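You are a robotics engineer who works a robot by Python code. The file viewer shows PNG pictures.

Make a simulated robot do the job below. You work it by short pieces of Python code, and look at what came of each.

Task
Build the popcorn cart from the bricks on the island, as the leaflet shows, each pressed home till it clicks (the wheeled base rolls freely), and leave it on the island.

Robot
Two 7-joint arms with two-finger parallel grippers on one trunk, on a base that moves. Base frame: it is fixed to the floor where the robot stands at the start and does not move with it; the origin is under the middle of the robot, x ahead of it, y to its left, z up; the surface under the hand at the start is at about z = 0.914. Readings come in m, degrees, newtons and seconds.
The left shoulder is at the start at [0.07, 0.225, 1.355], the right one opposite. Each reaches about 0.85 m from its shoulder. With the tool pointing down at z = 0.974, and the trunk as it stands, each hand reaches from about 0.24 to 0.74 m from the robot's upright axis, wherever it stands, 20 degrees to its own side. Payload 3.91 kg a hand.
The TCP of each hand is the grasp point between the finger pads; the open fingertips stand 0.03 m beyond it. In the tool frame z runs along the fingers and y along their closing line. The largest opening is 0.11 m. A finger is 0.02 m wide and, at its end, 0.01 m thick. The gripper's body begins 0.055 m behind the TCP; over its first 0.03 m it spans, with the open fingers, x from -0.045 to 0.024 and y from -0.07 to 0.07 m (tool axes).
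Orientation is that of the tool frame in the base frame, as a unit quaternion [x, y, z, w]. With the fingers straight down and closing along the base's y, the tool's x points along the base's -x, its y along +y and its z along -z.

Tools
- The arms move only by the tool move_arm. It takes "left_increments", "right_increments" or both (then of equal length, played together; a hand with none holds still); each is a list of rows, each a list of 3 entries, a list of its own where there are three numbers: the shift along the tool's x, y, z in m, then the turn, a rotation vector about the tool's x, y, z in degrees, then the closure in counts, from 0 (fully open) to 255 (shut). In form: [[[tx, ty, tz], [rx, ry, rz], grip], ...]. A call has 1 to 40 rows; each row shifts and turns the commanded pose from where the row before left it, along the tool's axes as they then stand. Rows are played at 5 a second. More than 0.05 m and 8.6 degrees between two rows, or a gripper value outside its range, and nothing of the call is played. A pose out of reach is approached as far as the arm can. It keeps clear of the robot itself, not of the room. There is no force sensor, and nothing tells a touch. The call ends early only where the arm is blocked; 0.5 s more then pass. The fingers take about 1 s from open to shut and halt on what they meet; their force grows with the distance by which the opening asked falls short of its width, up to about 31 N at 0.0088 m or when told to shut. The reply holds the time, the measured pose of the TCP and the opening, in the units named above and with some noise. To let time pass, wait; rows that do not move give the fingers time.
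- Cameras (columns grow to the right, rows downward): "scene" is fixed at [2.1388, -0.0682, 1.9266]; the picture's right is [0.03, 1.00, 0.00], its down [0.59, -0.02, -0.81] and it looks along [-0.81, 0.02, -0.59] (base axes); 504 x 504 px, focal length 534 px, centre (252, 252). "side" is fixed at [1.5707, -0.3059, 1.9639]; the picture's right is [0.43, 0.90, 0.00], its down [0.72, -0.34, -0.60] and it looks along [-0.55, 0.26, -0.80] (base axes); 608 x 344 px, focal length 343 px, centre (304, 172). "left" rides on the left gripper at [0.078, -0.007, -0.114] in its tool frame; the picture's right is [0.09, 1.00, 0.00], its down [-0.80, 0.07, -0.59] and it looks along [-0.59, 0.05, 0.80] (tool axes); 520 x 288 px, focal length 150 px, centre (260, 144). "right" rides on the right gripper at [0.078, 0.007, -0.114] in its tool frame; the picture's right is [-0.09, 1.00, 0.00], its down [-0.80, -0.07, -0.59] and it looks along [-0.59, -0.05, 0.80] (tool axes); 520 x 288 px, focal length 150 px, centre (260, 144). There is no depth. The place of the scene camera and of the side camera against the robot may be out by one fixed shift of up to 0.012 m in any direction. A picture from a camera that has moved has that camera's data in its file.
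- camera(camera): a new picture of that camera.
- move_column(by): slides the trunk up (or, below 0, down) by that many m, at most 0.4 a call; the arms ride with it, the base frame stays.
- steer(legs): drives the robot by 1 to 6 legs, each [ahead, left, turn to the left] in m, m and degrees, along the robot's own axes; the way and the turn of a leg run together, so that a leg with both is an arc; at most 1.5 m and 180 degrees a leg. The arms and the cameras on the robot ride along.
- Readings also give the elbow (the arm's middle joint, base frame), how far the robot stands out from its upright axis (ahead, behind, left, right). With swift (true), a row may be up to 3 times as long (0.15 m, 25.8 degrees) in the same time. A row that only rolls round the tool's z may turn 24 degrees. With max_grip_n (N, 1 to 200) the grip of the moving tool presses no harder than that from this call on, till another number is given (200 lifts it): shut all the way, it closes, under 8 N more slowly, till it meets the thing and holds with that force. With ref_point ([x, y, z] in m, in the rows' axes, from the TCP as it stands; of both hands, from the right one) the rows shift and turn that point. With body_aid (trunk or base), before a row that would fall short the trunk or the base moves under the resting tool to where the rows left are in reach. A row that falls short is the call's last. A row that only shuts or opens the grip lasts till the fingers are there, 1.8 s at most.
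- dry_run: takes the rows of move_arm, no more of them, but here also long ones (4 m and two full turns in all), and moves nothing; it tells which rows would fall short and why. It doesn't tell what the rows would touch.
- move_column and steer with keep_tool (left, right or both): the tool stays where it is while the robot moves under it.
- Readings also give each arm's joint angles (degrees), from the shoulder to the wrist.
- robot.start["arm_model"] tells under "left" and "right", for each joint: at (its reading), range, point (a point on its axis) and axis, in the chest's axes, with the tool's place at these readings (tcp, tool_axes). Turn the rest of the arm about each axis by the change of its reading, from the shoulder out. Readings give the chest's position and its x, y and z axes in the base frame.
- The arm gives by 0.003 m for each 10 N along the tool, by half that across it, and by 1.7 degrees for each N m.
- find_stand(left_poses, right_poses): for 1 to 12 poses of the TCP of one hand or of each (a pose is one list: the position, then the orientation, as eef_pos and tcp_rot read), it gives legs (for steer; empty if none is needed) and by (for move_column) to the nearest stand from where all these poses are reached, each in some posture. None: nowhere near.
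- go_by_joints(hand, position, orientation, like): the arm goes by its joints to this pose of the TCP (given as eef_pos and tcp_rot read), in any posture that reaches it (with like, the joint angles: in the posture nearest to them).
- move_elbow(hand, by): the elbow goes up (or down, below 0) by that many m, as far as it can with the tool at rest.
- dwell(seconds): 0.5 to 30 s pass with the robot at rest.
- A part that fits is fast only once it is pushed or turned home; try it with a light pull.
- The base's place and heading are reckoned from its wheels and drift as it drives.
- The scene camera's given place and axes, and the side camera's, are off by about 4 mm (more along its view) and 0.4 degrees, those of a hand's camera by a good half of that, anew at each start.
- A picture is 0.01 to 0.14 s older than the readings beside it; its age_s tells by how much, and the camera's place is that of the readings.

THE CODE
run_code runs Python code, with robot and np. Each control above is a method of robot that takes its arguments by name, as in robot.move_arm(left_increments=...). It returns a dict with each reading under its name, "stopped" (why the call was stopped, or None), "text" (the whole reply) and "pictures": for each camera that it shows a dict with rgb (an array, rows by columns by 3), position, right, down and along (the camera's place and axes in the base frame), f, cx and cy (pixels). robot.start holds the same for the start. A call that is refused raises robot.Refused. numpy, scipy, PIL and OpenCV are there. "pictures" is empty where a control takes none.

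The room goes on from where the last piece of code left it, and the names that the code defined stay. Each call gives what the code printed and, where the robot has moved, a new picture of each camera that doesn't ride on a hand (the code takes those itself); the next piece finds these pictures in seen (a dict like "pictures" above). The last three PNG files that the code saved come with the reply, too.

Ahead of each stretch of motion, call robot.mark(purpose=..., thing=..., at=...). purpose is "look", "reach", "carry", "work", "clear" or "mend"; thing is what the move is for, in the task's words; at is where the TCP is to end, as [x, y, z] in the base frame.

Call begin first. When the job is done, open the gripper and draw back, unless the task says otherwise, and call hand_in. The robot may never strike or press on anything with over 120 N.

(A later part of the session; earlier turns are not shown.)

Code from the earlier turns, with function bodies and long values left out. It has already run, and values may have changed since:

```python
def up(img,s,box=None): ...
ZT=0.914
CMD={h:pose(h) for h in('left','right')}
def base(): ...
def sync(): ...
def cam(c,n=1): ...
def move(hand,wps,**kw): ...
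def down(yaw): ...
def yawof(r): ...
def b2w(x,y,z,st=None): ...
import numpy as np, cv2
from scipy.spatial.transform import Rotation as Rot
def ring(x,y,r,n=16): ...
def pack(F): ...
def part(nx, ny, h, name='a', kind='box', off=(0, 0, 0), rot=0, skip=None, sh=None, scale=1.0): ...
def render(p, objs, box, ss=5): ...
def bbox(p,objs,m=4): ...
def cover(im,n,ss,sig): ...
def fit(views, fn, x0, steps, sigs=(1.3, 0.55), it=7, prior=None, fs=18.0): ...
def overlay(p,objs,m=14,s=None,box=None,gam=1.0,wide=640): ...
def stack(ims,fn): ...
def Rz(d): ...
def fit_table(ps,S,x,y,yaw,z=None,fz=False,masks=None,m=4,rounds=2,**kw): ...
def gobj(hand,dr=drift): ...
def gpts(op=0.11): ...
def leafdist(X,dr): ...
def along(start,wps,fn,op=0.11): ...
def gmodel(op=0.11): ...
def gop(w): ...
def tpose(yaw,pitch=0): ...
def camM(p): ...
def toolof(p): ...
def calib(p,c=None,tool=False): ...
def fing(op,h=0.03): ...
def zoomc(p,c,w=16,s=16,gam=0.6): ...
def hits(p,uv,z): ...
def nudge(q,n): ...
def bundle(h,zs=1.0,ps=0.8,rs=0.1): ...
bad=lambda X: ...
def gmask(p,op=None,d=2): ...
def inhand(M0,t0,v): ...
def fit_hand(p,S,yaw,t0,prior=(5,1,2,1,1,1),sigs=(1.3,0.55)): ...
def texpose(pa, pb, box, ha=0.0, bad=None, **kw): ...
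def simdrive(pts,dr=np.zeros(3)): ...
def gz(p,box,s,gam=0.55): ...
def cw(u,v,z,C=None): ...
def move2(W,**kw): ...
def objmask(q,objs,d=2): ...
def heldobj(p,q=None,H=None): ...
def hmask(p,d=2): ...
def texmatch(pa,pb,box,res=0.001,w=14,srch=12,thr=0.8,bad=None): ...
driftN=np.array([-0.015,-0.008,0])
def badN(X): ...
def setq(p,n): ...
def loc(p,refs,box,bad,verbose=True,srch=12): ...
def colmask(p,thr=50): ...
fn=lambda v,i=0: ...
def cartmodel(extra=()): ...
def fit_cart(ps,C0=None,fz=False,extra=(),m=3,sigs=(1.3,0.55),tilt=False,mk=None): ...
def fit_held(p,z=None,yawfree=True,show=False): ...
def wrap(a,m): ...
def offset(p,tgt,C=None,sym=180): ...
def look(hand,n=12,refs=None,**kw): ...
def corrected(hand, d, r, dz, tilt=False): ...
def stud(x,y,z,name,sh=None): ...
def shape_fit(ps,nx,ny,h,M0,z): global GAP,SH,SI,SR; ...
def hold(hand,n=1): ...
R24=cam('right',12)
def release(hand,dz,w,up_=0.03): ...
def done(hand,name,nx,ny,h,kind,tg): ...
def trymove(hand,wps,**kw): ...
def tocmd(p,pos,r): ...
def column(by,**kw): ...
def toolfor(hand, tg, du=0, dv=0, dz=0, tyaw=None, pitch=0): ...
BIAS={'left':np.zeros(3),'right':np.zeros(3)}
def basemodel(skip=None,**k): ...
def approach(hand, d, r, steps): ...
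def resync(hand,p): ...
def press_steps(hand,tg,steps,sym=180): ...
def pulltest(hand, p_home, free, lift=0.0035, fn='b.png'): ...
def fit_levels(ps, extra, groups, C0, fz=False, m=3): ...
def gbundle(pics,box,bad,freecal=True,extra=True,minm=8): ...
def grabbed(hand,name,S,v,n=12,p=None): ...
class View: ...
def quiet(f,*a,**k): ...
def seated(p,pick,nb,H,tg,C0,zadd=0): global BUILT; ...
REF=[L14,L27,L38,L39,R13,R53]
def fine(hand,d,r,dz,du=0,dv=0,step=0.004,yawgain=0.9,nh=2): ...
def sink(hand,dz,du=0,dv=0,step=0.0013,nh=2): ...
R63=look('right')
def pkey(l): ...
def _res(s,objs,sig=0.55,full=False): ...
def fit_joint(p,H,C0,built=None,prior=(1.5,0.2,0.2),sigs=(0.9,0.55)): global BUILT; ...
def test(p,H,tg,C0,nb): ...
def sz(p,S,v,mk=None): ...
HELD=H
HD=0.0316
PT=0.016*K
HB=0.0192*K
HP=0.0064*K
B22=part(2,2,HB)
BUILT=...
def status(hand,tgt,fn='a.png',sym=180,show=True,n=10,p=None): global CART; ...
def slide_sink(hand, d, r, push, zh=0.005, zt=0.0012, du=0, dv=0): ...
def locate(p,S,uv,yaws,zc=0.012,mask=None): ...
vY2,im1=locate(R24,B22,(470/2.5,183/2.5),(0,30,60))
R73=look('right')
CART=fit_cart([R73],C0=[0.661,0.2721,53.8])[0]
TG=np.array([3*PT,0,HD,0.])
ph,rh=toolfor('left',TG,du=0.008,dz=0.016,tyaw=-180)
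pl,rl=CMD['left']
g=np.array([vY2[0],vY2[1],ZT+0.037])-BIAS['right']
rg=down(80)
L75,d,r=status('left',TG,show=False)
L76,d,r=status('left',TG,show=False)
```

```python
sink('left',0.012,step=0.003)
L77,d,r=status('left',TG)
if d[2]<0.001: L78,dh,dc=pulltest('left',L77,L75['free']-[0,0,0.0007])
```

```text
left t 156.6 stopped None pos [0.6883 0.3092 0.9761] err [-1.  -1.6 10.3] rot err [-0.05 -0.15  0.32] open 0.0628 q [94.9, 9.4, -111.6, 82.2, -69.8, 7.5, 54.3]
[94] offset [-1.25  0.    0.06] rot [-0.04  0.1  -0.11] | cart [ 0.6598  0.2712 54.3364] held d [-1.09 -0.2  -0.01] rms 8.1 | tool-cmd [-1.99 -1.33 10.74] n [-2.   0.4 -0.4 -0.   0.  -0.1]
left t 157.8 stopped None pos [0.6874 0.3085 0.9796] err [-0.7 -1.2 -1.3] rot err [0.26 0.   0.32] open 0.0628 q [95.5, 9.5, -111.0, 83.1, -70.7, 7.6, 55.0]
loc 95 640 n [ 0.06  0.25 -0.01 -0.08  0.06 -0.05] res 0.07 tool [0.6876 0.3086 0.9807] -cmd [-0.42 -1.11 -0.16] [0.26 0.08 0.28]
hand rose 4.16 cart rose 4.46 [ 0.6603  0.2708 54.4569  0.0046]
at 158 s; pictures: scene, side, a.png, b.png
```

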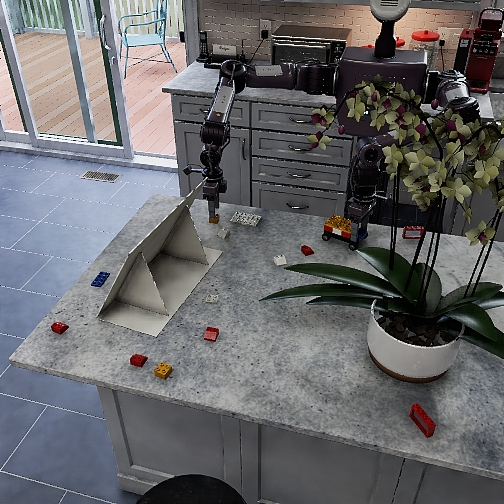

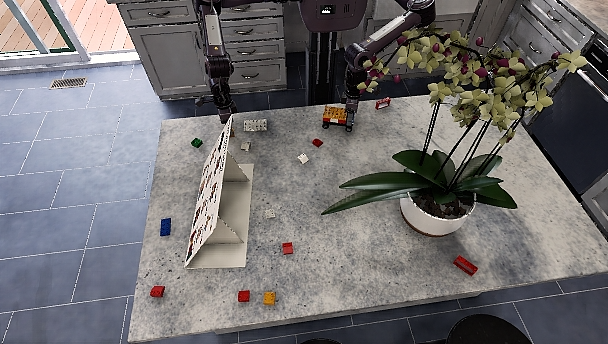

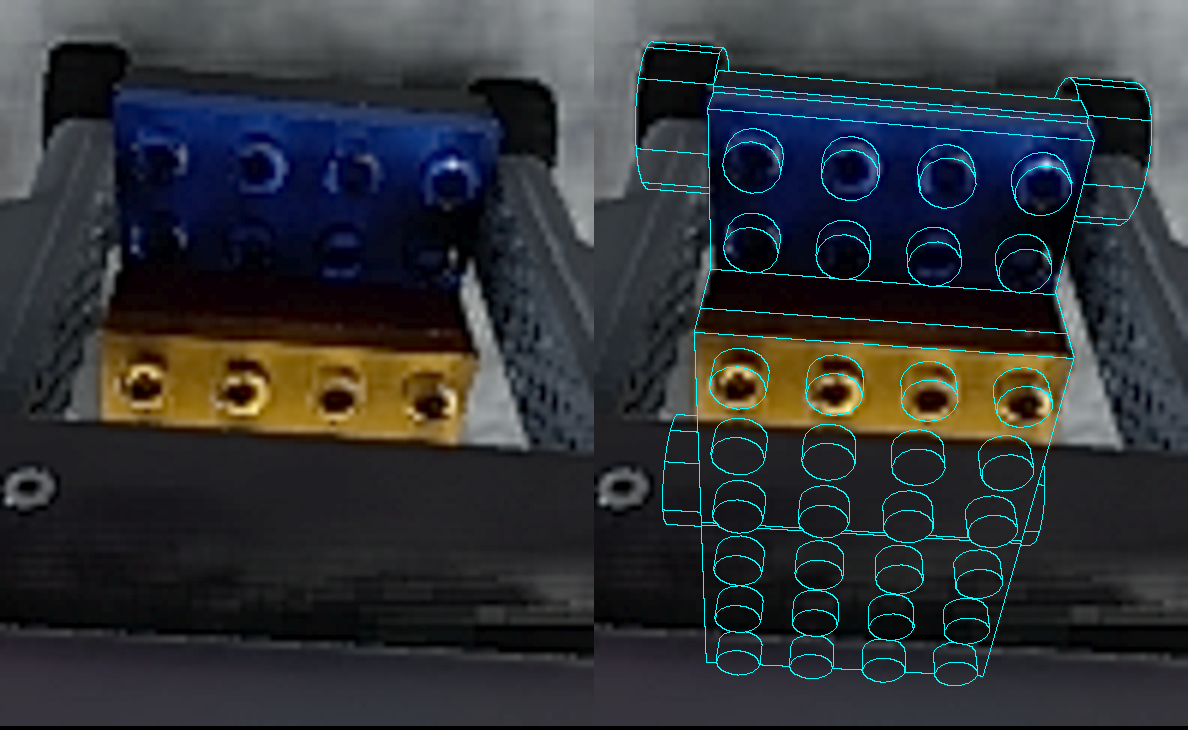

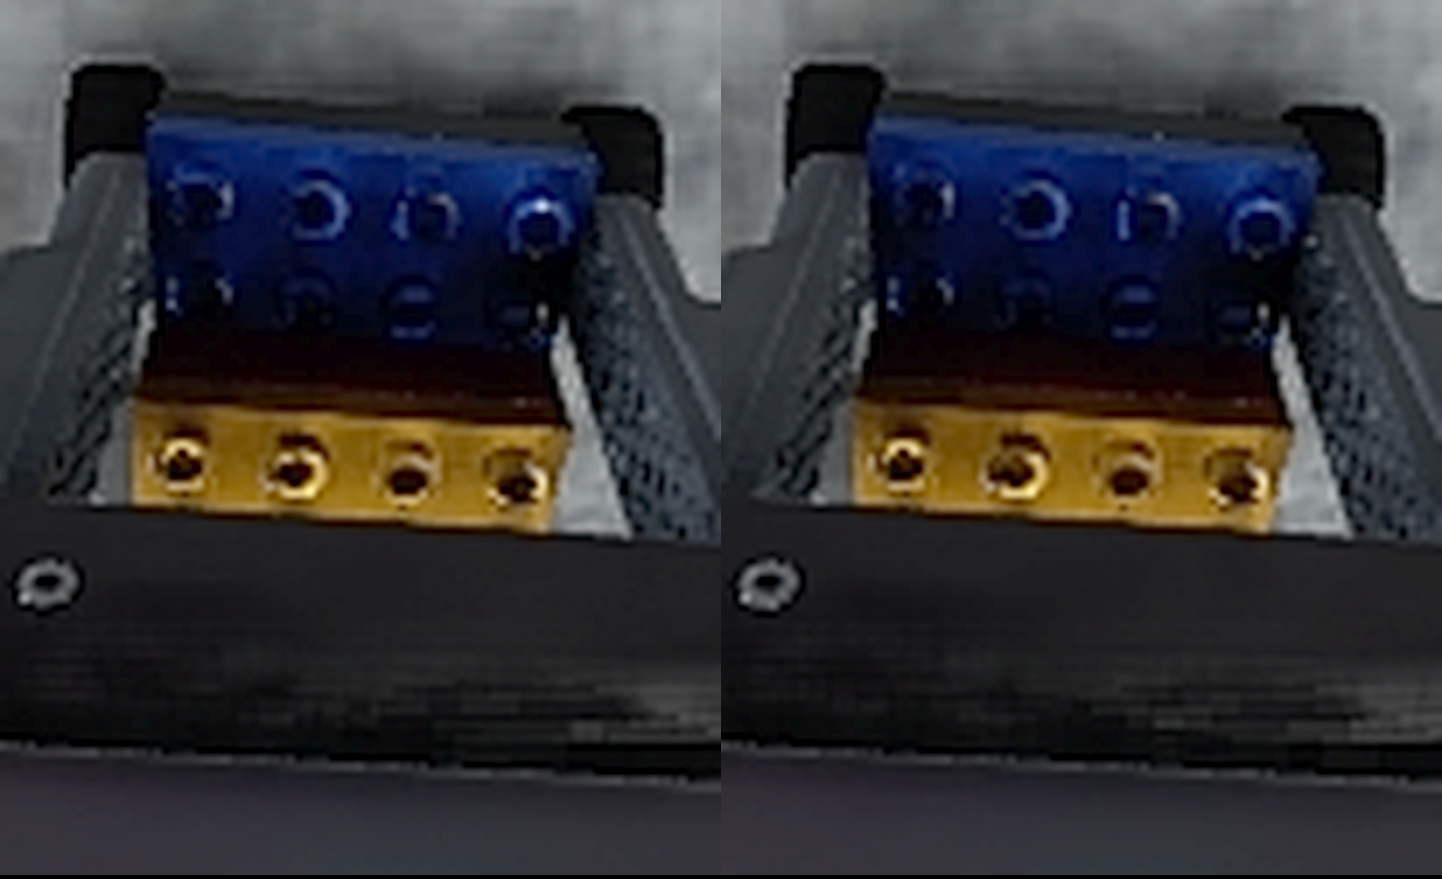

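```python
def status(hand,tgt,fn='a.png',sym=180,show=True,n=10,p=None,free=False):
    global CART
    p=look(hand,n,verbose=False) if p is None else p;H=HELD[hand]
    v,e,o=fit_joint(p,H,CART,sigs=(1.3,0.55),prior=(1.0,0.2,0.2) if free else (0.01,0.01,0.01));CART=v[:3].copy();X=o[1][2]
    d=Rz(-v[2])@(X-np.r_[v[:2],ZT])-tgt[:3];M=Rz(-v[2])@o[1][1]@Rz(-tgt[3]);yw=np.degrees(np.arctan2(M[1,0],M[0,0]));M=M@Rz(-(yw-wrap(yw,sym)));r=np.degrees(Rot.from_matrix(M).as_rotvec())
    p['free']=p['tool'][0]-CMD[hand][0];p['d']=d;p['cart']=CART.copy();p['hd']=v[3:].copy()
    print(f"[{p['id']}] offset",(d*1000).round(2),'rot',r.round(2),'| cart',CART,'held d',v[3:].round(2),'rms',round(e,1),'| tool-cmd',(p['free']*1000).round(2),'n',p['n'].round(1))
    if show: stack([overlay(p['q'],o,gam=0.7,m=6,wide=760)],fn)
    return p,d,r
robot.mark(purpose='clear',thing='blue 2x4 plate',at=(CMD['left'][0]+[0,0,0.03]).tolist())
move('left',release('left',0.0043,0.082,0.035));done('left','blue 2x4',2,4,HP,'box',TG)
L79=look('left');CART=fit_cart([L79],C0=[0.6603,0.2708,54.4])[0];print(CART)
NB=(0.38,1.0,-0.4,0.85)
R80=look('right',refs=REF+[R24,R63]);v,e,o=fit_table([R80['q']],B22,*vY2,masks=[gmask(R80)]);print(v,e);vY2=v;stack([overlay(R80['q'],o)],'a.png');up(R80['rgb'],2.5).save('b.png')
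yw=80+wrap(vY2[2]-80,90)
pr,rr_=tocmd(R80,[vY2[0],vY2[1],ZT+0.037],down(yw))
robot.mark(purpose='reach',thing='yellow 2x2 brick',at=[vY2[0],vY2[1],ZT+0.037])
move2({'left':[(b2w(0.36,0.2,1.11),down(base()[2]-70),gop(0.07),0.035)],'right':[(pr+[0,0,0.008],rr_,gop(0.05),0.007),(pr,rr_,gop(0.044),0.003)]})
move('right',[(pr,rr_,255)])
R81=cam('right',12)
```

```text
left t 160.0 stopped None pos [0.6881 0.3081 1.0097] err [ 0.  -1.6 -1.9] rot err [ 0.31 -0.1   0.32] open 0.0817 q [101.0, 9.2, -112.6, 85.5, -70.3, 12.3, 57.3]
loc 96 680 n [-1.41 -1.22 -0.64 -0.13  0.02 -0.05] res 0.07 tool [0.6865 0.3083 1.0105] -cmd [-1.59 -1.45 -1.08] [0.31 0.05 0.23]
[ 0.6595  0.2708 54.2976]
loc 97 306 n [ 0.07  2.88  0.48  0.07 -0.09  0.03] res 0.09 tool [ 0.5281 -0.1641  0.979 ] -cmd [ 3.17  1.64 -1.68] [-0.03 -0.03 -0.28]
[ 0.5282 -0.1671 -9.5569] 11.313721103453203
left t 162.7 stopped None pos [0.6204 0.5278 1.1092] err [-0.9 -1.1 -0.8] rot err [ 0.33 -0.15  0.24] open 0.0698 q [131.1, 51.4, -121.9, 132.8, -74.8, 18.7, 96.9]
right t 162.7 stopped None pos [ 0.5275 -0.1699  0.9524] err [ 2.4 -1.2 -0.3] rot err [ 0.1   0.24 -0.05] open 0.0438 q [100.2, 67.1, -123.9, 77.0, -66.8, 9.1, 3.1]
right t 164.3 stopped None pos [ 0.5272 -0.1697  0.9522] err [ 2.1 -1.  -0.5] rot err [ 0.19  0.31 -0.05] open 0.0305 q [100.1, 67.0, -123.9, 76.8, -66.8, 9.3, 3.0]
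at 164 s; pictures: scene, side, a.png, b.png
```

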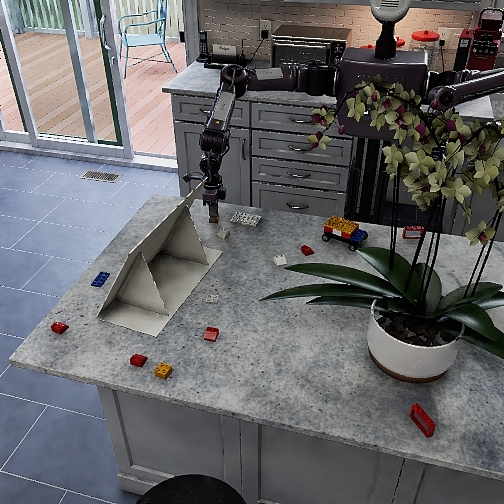

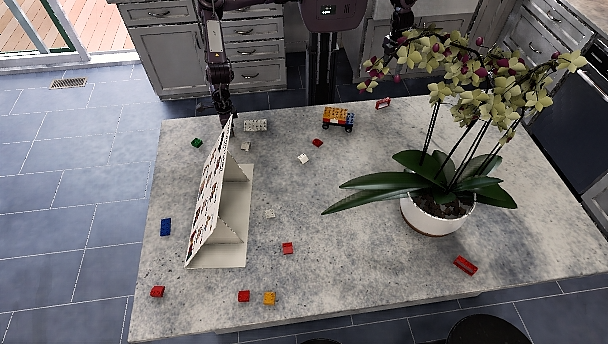

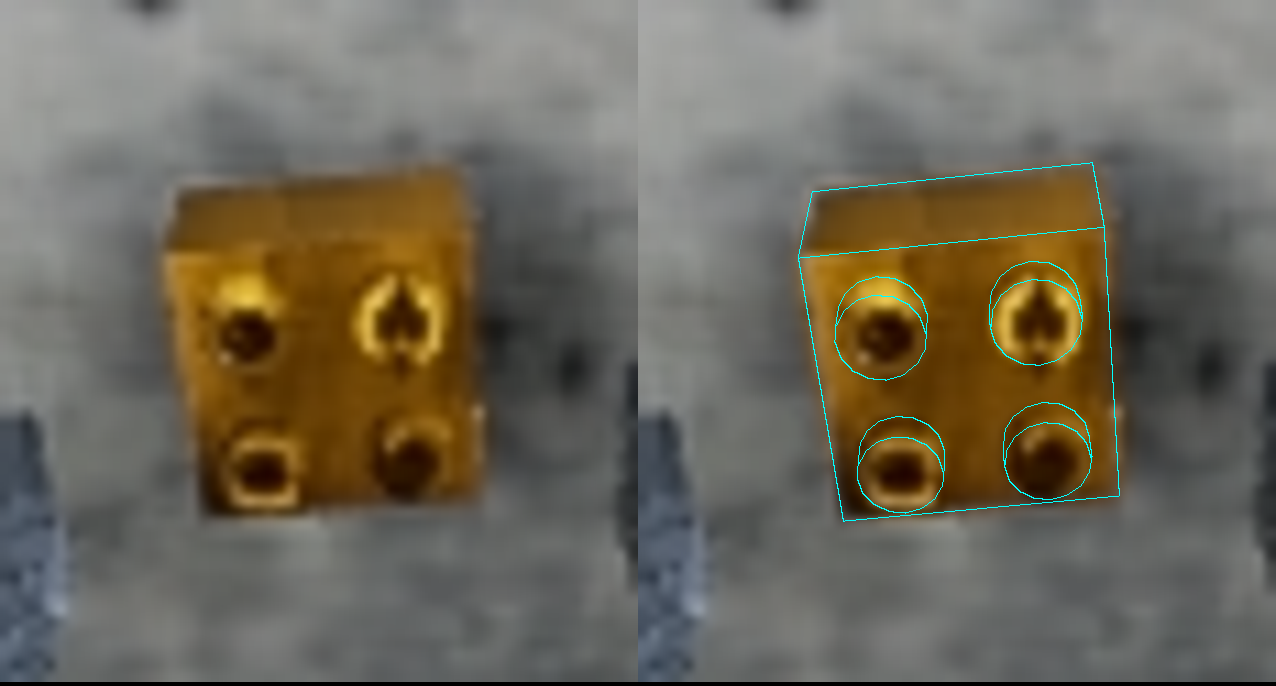

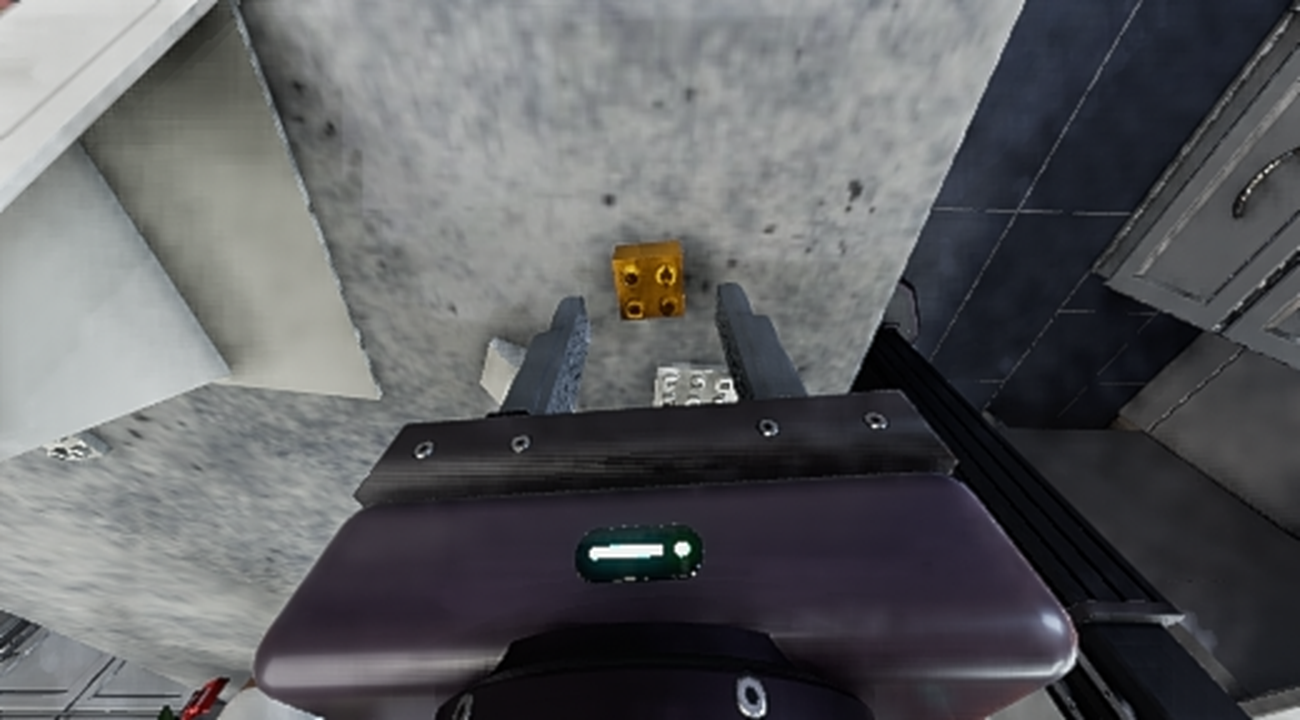

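```python
import inspect
names=['cam','look','loc','setq','grabbed','toolfor','corrected','fine','approach','slide_sink','sink','pulltest','release','done','resync','move','trymove','move2','status','offset','fit_cart','fit_held','fit_joint','fit_levels','fit_table','locate','tocmd','drive','simdrive','column','ik','along','leafdist','tpose','down','gop','part','overlay','cw','upd','sync','chest','texpose']
print(BUILT)
print(vY2, CMD['right'][0], yawof(CMD['right'][1]), CMD['left'][0], yawof(CMD['left'][1]))
```

```text
[('red', 2, 4, 0.019104, 'box', (-0.04776, 0, 0.0316), 0), ('white', 2, 4, 0.019104, 'box', (-0.01592, 0, 0.0316), 0), ('red', 2, 4, 0.019104, 'box', (0.01592, 0, 0.0316), 0), ('yellow', 3, 4, 0.006368, 'box', (0.00796, 0, 0.050704), 0), ('yellow 3x4', 3, 4, 0.006368, 'box', (np.float64(-0.0398), np.float64(0.0), np.float64(0.050704)), np.float64(0.0)), ('blue 2x4', 2, 4, 0.006368, 'box', (np.float64(0.04776), np.float64(0.0), np.float64(0.0316)), np.float64(0.0))]
[ 0.5282 -0.1671 -9.5569] [ 0.5251 -0.1687  0.9527] 80.71991425756752 [0.6213 0.5289 1.11  ] -87.0
at 164 s; pictures: none, as the robot has not moved
```

```python
loc(R81,REF+[R24,R63,R80],NB,badN)
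grabbed('right','yellow 2x2 brick',B22,vY2,p=R81)
H=HELD['right'];pt,Mt=R81['tool']
o=[(H['S'],Mt@H['M'],pt+Mt@H['t'])]
stack([overlay(R81['q'],o,gam=0.7,m=10,wide=700)],'a.png')
sc=cam('scene',4);sd=cam('side',4)
up(sd['rgb'],2).save('b.png');up(sc['rgb'],2).save('c.png')
print(H['t'],H['M'].round(2))
```

```text
loc 98 478 n [0.15 2.77 0.66 0.07 0.05 0.04] res 0.09 tool [ 0.5271 -0.1667  0.9523] -cmd [ 2.02  2.02 -0.41] [0.17 0.16 0.01]
held t [ 6.27  1.15 38.26] dyaw -5.92 rms 12.8
opening 0.0305 rel yaw -90
[0.0063 0.0011 0.0383] [[-0. -1.  0.]
 [-1.  0.  0.]
 [ 0.  0. -1.]]
at 164 s; pictures: a.png, b.png, c.png
```

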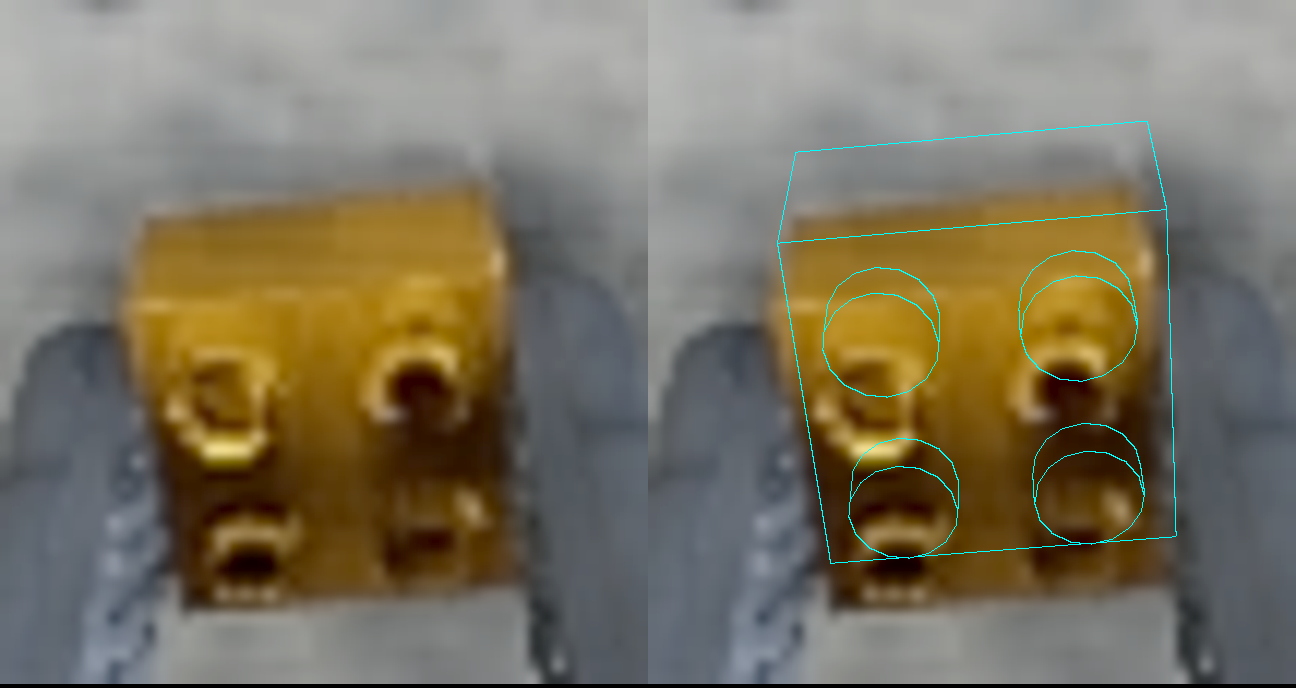

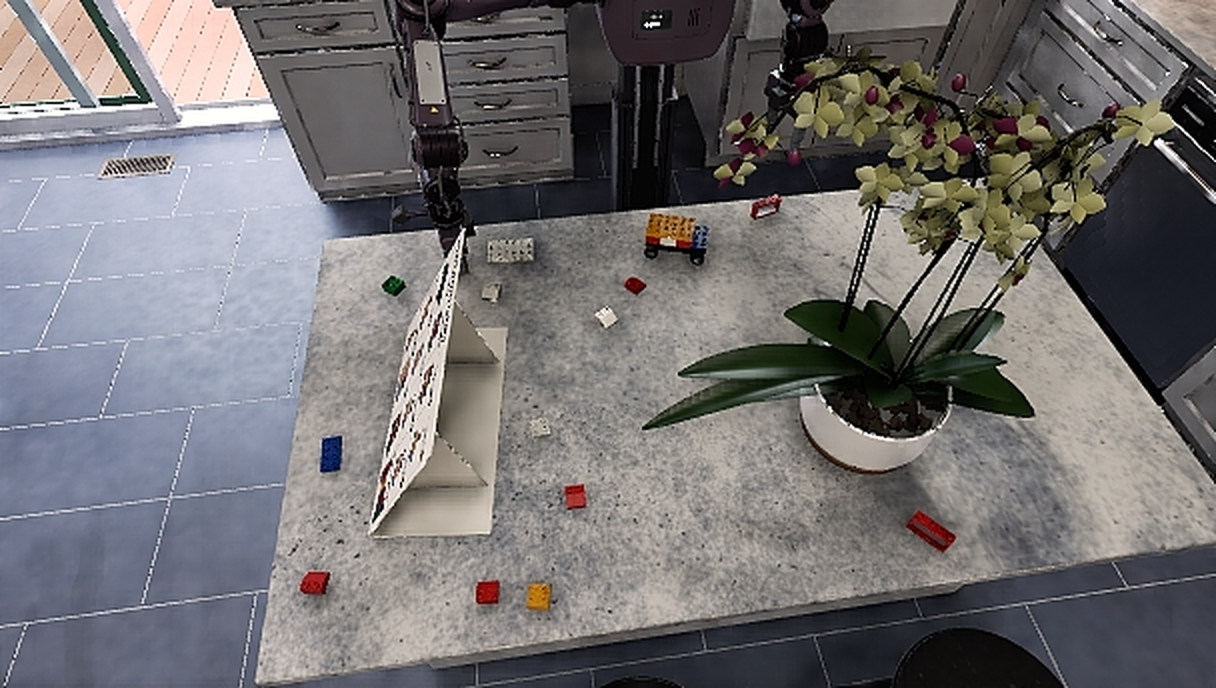

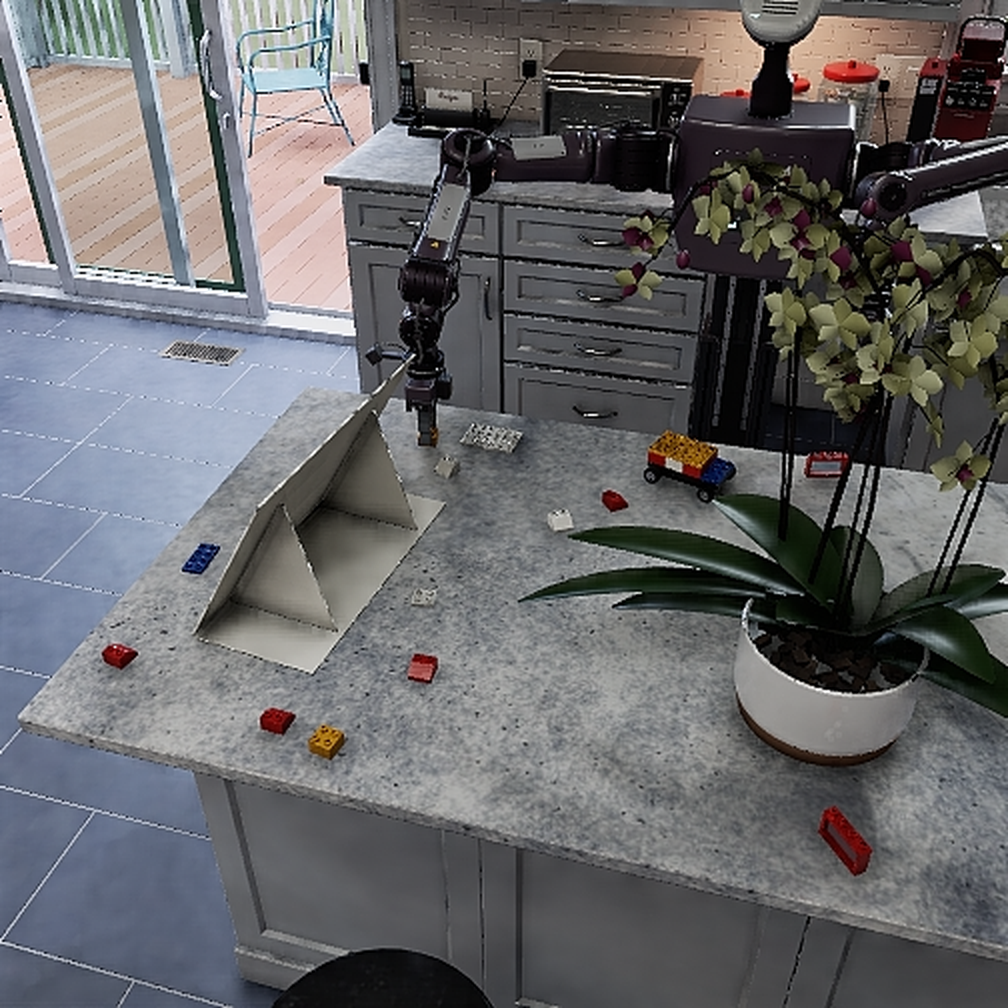

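```python
pt,Mt=R81['tool'];t=Mt.T@(np.r_[vY2[:2],ZT]-pt);print(t);t[1]=0;H['t']=t
o=[(H['S'],Mt@H['M'],pt+Mt@H['t'])]
stack([overlay(R81['q'],o,gam=0.7,m=10,wide=700)],'a.png')
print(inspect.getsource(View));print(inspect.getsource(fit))
```

```text
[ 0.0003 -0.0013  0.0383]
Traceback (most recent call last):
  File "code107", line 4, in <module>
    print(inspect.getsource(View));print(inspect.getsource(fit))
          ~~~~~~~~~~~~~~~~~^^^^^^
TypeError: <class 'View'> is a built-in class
at 164 s; pictures: a.png
```

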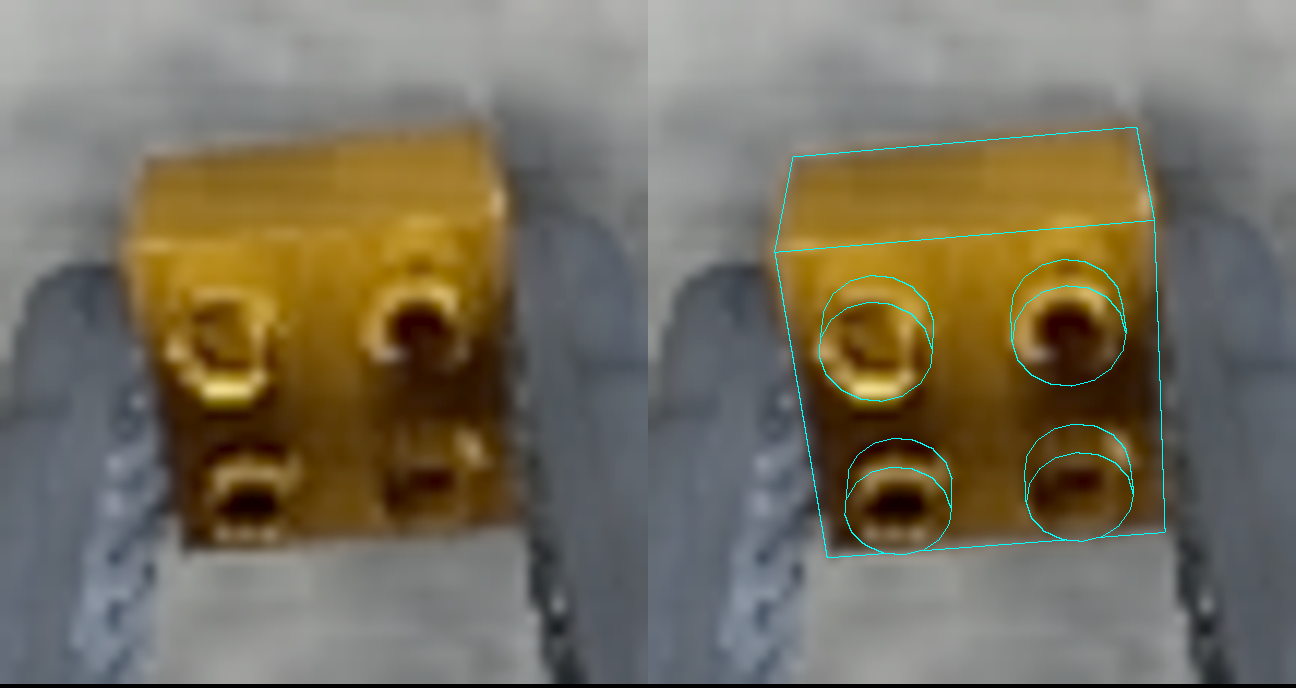

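```python
def fit_held2(p,inner=3,sigs=(0.7,0.55),show='a.png'):
    H=HELD[p['cam']];q=calib(p,tool=True);t0=H['t'].copy()
    def fn(v,i=0): return [(H['S'],Rz(v[2])@H['M'],t0+[v[0]/1000,v[1]/1000,0])]
    m=objmask(q,fn(np.zeros(3)),0);core=cv2.erode(m.astype(np.uint8),np.ones((2*inner+1,2*inner+1),np.uint8))>0
    v,e=fit([View(q,fn(np.zeros(3)),m=3,mask=gmask(p,d=1)|core)],fn,np.zeros(3),[.3,.3,.5],prior=[2,0.5,0.5],sigs=sigs);o=fn(v)
    print('held t',(o[0][2]*1000).round(2),'dyaw',round(v[2],2),'rms',round(e,1))
    if show: stack([overlay(q,o,gam=0.7,m=10,wide=700)],show)
    return o[0][1],o[0][2]
for k in (2,3,4,6): M_,t_=fit_held2(R81,inner=k)
```

```text
held t [ 0.69  0.07 38.26] dyaw -0.12 rms 5.5
held t [ 0.39 -0.09 38.26] dyaw 0.33 rms 5.7
held t [ 0.45 -0.14 38.26] dyaw 0.29 rms 7.7
held t [ 0.48 -0.03 38.26] dyaw 0.19 rms 10.7
at 164 s; pictures: a.png
```

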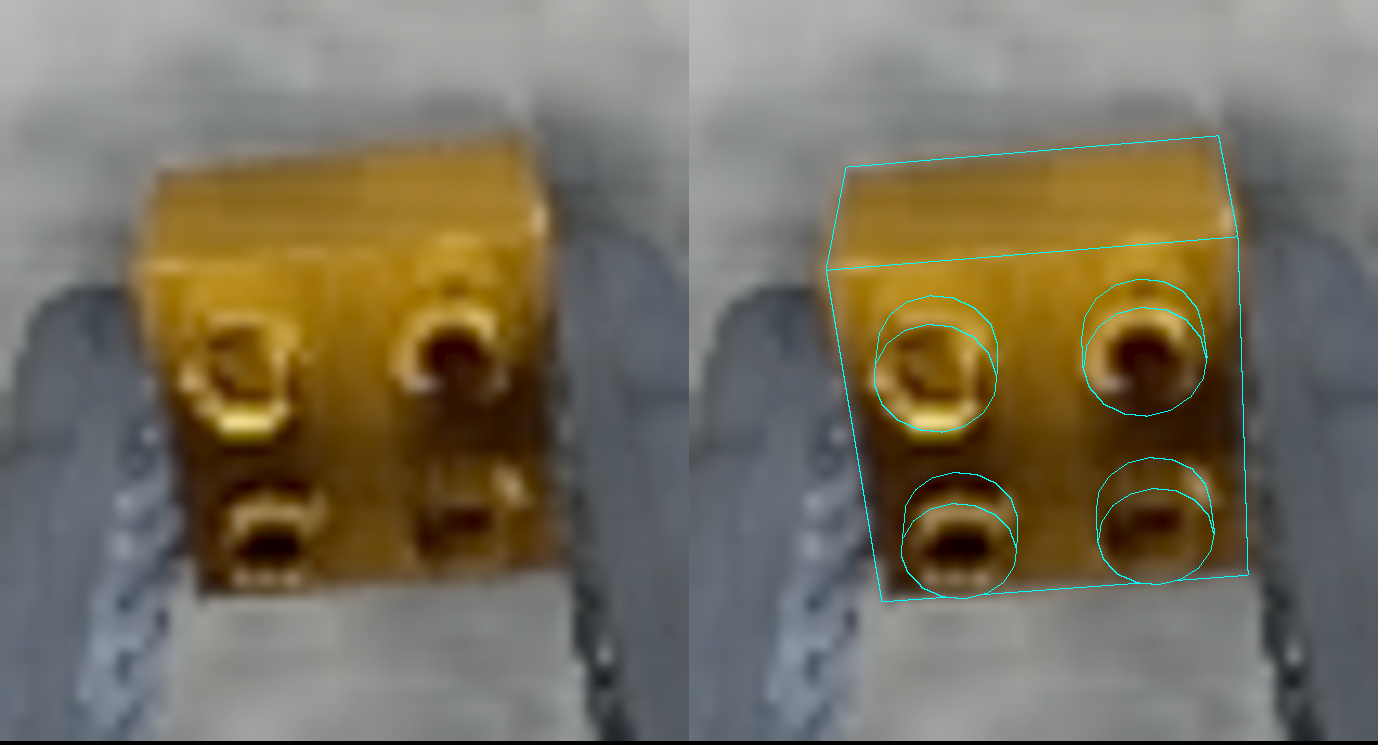

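```python
HELD['right']['t']=np.array([0.00048,0,0.03826]);HELD['right']['pr']=1
TG=np.array([-PT,0,HD+HB+HP,0])
ph,rh=toolfor('right',TG,dz=0.016,tyaw=0)
p0,r0=CMD['right']
wps=[(p0+[0,0,0.02],r0,255,0.02),(p0+[0.005,0.03,0.07],r0,255),(ph+[-0.02,-0.05,0.035],rh,255),(ph+[0,0,0.012],rh,255,0.03),(ph,rh,255,0.012),(ph,rh,255)]
driftN=np.array([-0.015,-0.008,0])
print(ph,along(CMD['right'],wps,lambda X:leafdist(X,driftN),0.032))
robot.mark(purpose='carry',thing='yellow 2x2 brick',at=(ph-[0,0,0.016]).tolist())
trymove('right',wps)
p,d,r=status('right',TG,sym=90)
```

```text
[0.6475 0.2592 1.027 ] [np.float64(0.095), np.float64(0.095), np.float64(0.103), np.float64(0.305), np.float64(0.346), np.float64(0.346)]
right t 168.7 stopped None pos [0.6516 0.2585 1.0236] err [ 4.1 -0.7 -3.4] rot err [ 0.1   0.31 -0.3 ] open 0.0305 q [106.3, 17.5, -115.9, 96.8, -67.5, 13.1, 97.5]
[101] offset [ 1.51 -0.5  13.1 ] rot [ 0.15  0.15 -0.36] | cart [ 0.6593  0.2707 54.3904] held d [-0. -0. -0.] rms 8.9 | tool-cmd [ 4.27 -0.13 -4.61] n [-0.4  2.5 -0.1  0.1 -0.1 -0.1]
at 169 s; pictures: scene, side, a.png
```

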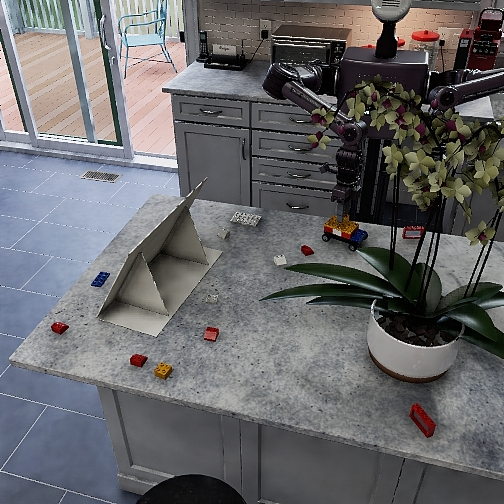

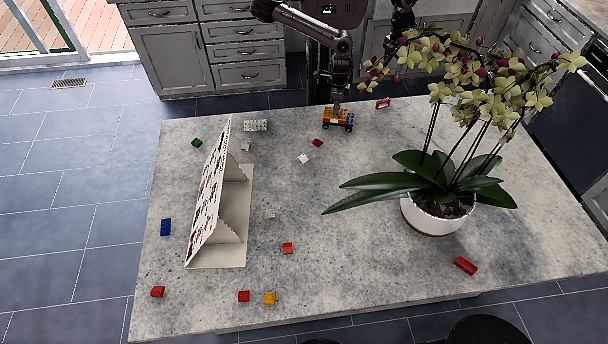

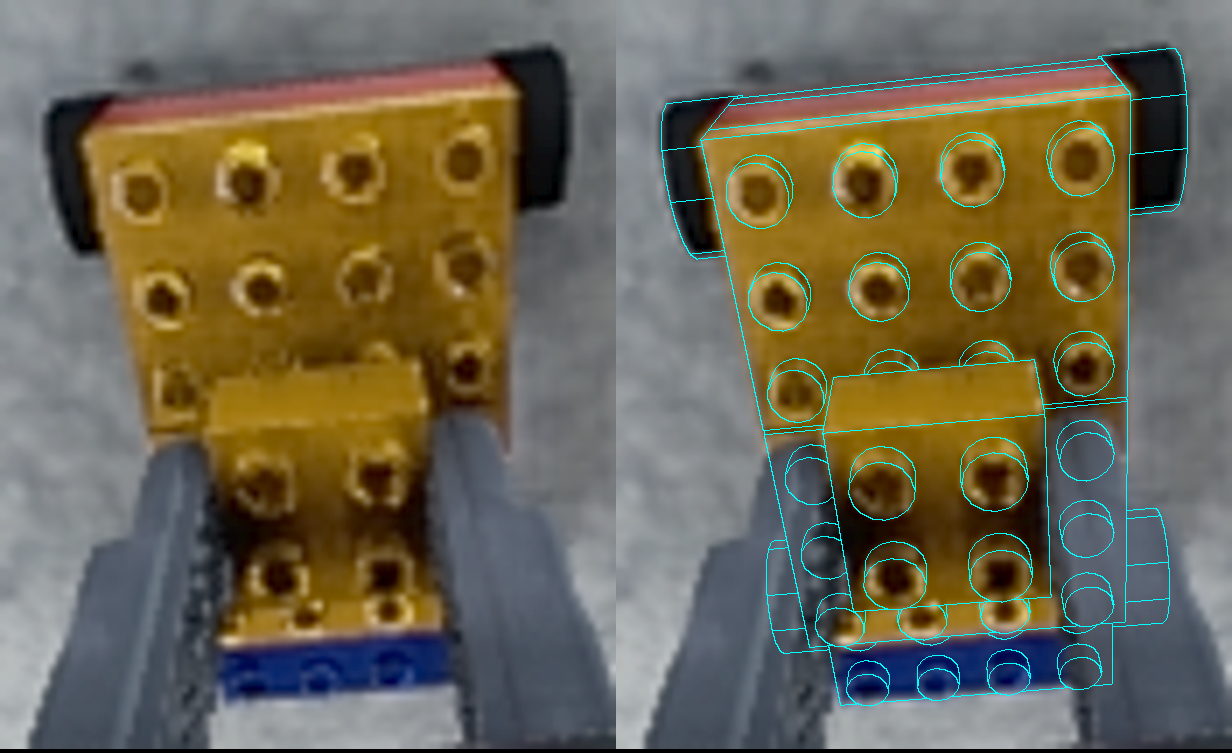

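```python
fine('right',d,r,0.006)
p,d,r=status('right',TG,sym=90)
```

```text
right t 170.2 stopped None pos [0.6493 0.258  1.0171] err [ 3.1 -0.3 -2.8] rot err [-0.    0.26  0.04] open 0.0305 q [105.8, 17.6, -116.1, 97.3, -67.2, 12.4, 97.3]
[102] offset [-0.88  1.12  7.67] rot [0.17 0.21 0.17] | cart [ 0.6594  0.2707 54.3329] held d [-0.01  0.    0.  ] rms 9.4 | tool-cmd [ 2.93 -0.2  -2.94] n [-1.3  0.6 -0.   0.  -0.  -0. ]
at 170 s; pictures: scene, side, a.png
```

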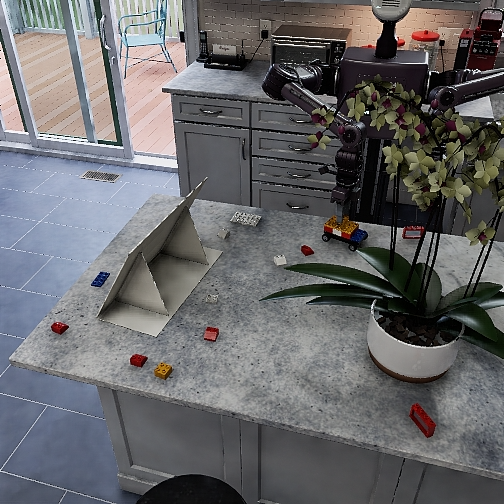

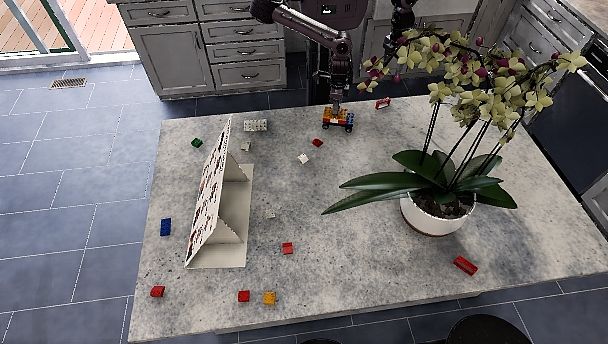

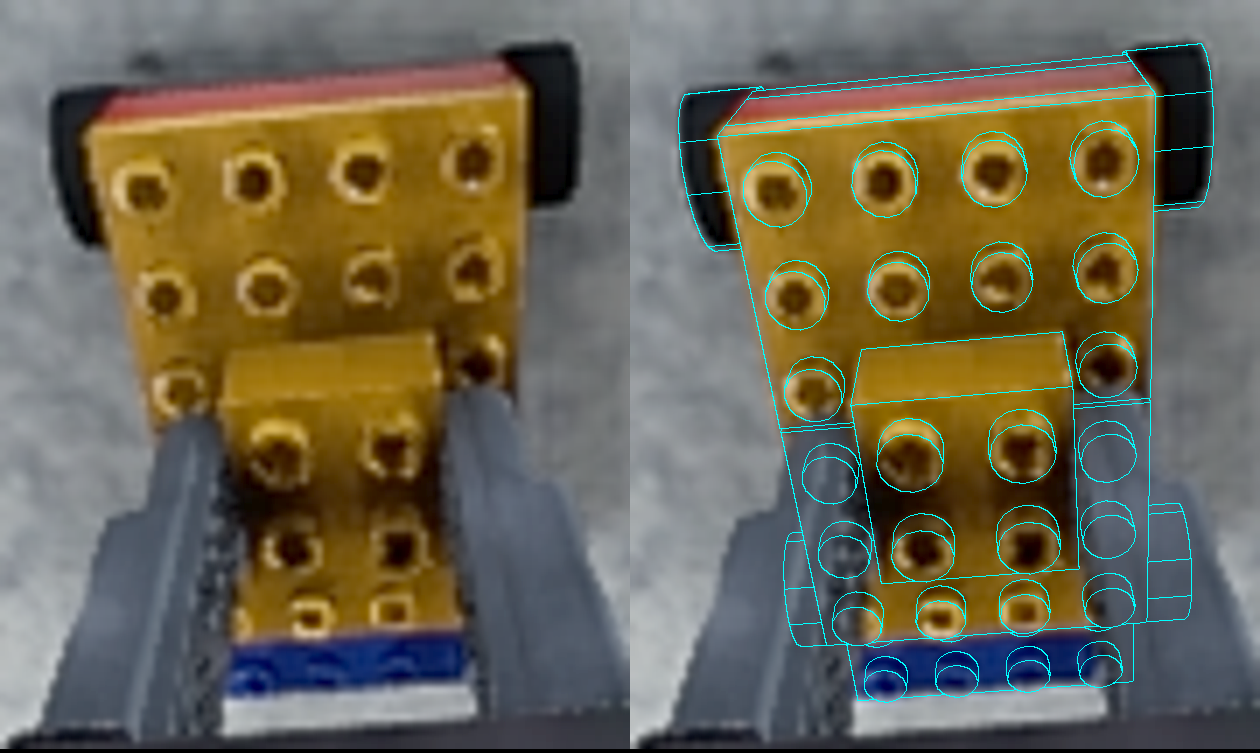

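```python
fine('right',d,r,0.0052,step=0.002)
p,d,r=status('right',TG,sym=90,show=False)
```

```text
right t 171.1 stopped None pos [0.6513 0.2569 1.0151] err [ 3.7 -1.5 -2.4] rot err [-0.    0.26  0.19] open 0.0305 q [105.5, 17.5, -116.3, 96.9, -67.0, 12.2, 97.0]
[103] offset [-0.81  0.44  5.51] rot [0.17 0.22 0.22] | cart [ 0.6594  0.2707 54.3092] held d [-0.  0.  0.] rms 9.0 | tool-cmd [ 2.15 -0.58 -2.63] n [-0.9 -0.5  0.4  0.  -0.1 -0.1]
at 171 s; pictures: scene, side
```

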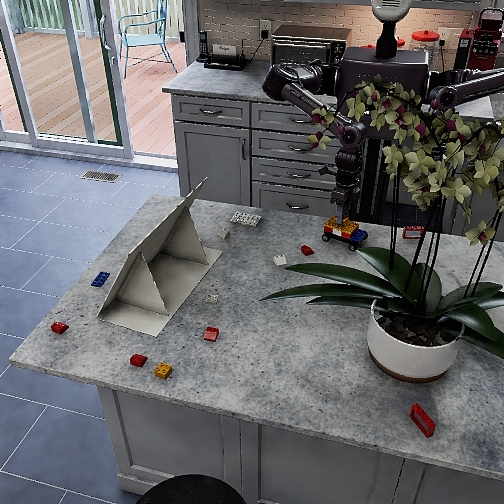

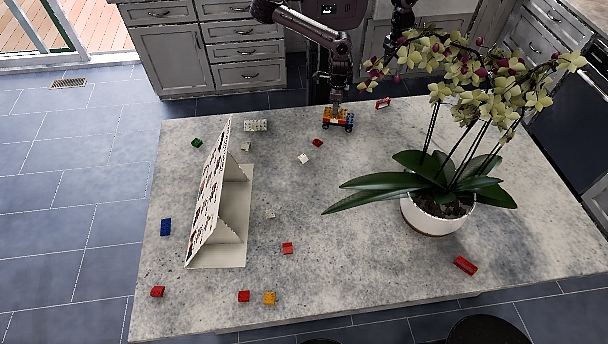

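```python
free=p['free'].copy()
robot.mark(purpose='work',thing='yellow 2x2 brick',at=(CMD['right'][0]-[0,0,0.005]).tolist())
slide_sink('right',d,r*0,(0,0),zh=0.0052,zt=0.0018)
p,d,r=status('right',TG,sym=90,show=False)
```

```text
right t 172.4 stopped None pos [0.6519 0.2581 1.0125] err [ 3.5 -0.7 -1.3] rot err [-0.06  0.36 -0.37] open 0.0305 q [105.1, 17.1, -116.3, 96.2, -67.0, 12.2, 97.3]
[104] offset [0.01 0.02 3.27] rot [ 0.21  0.23 -0.24] | cart [ 0.6601  0.2715 54.2567] held d [-0. -0.  0.] rms 9.1 | tool-cmd [ 2.8   0.28 -1.15] n [-1.1  0.4  0.2  0.  -0.1 -0.1]
at 172 s; pictures: scene, side
```

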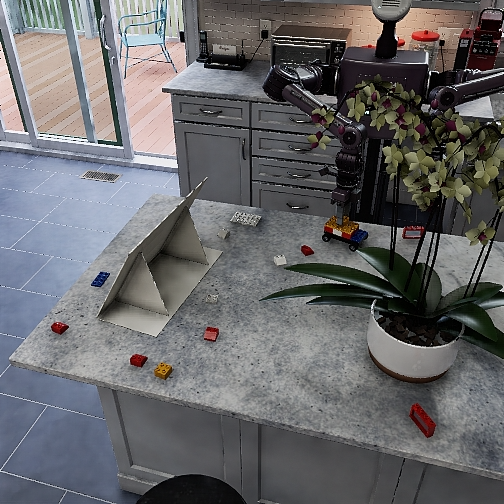

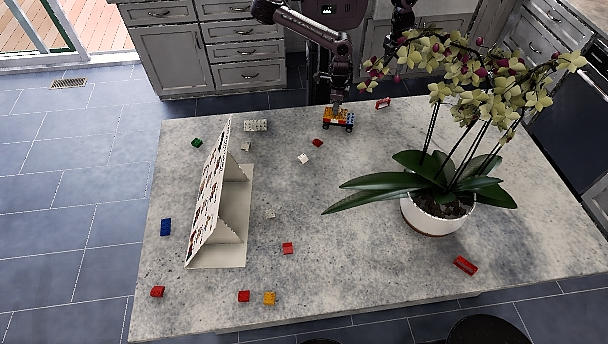

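```python
sink('right',0.009,step=0.0018)
p,d,r=status('right',TG,sym=90)
```

```text
right t 173.9 stopped None pos [0.6521 0.2593 1.009 ] err [3.7 0.5 4.2] rot err [ 0.15  0.21 -0.37] open 0.0305 q [104.5, 17.0, -116.5, 95.5, -66.6, 11.9, 96.8]
[105] offset [-0.01 -0.03  0.09] rot [ 0.2   0.04 -0.22] | cart [ 0.6606  0.2722 54.3023] held d [0. 0. 0.] rms 9.4 | tool-cmd [3.26 0.78 4.67] n [-1.1 -1.  -0.3  0.  -0.1  0. ]
at 174 s; pictures: scene, side, a.png
```

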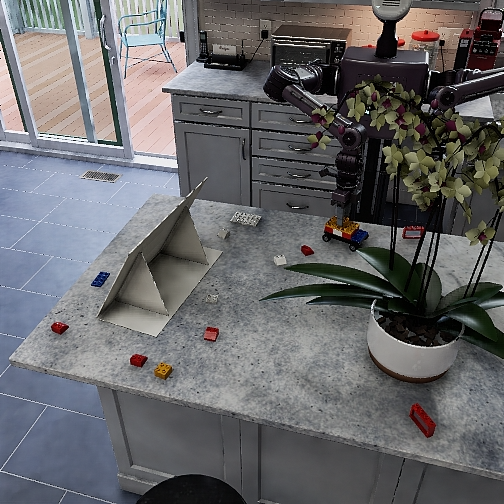

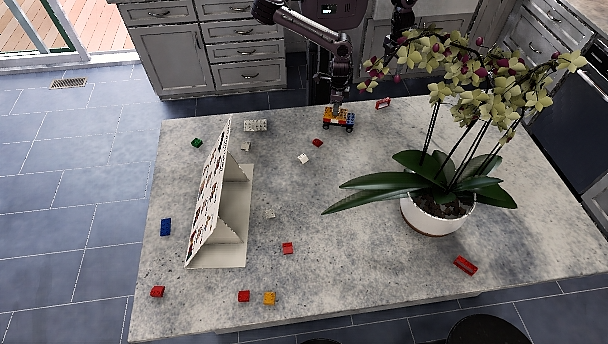

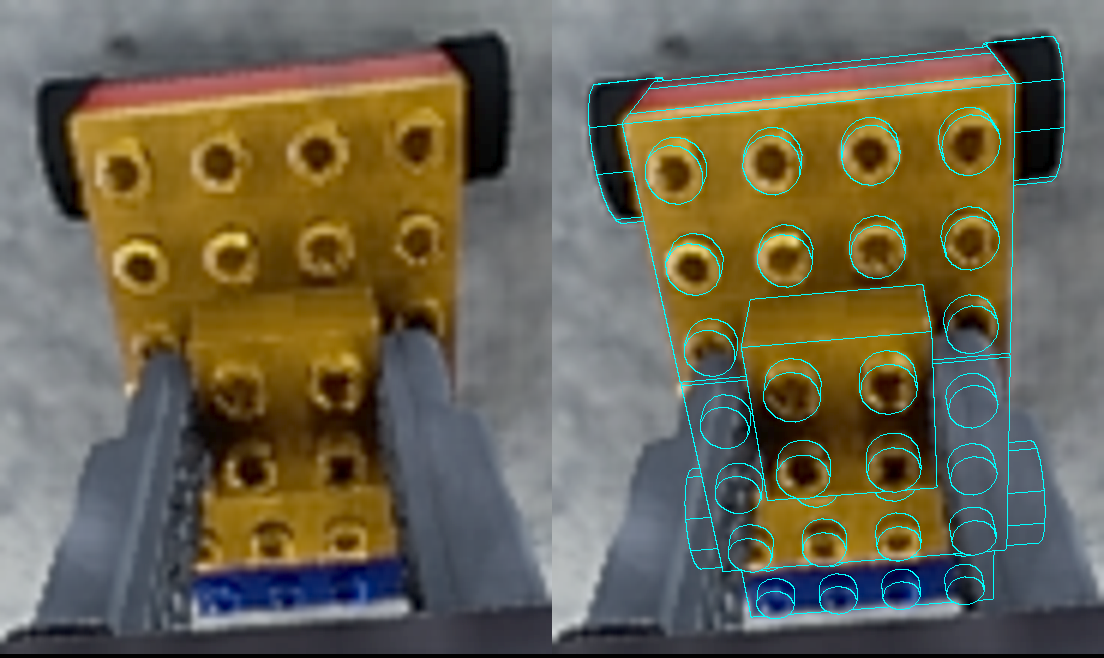

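```python
q,a,b=pulltest('right',p,np.array([0.003,0.0003,-0.0015]))
```

```text
right t 175.0 stopped None pos [0.6519 0.2565 1.0139] err [ 3.2 -2.8 -0.5] rot err [-0.06  0.36 -0.32] open 0.0305 q [105.0, 17.2, -116.1, 96.2, -67.3, 12.0, 97.2]
loc 106 531 n [-1.55  1.45  1.3   0.08 -0.11 -0.06] res 0.06 tool [0.6513 0.2586 1.0127] -cmd [ 2.64 -0.61 -1.7 ] [-0.15  0.27 -0.46]
hand rose 3.3 cart rose 3.57 [ 0.6602  0.271  54.2325  0.0033]
at 175 s; pictures: scene, side, b.png
```

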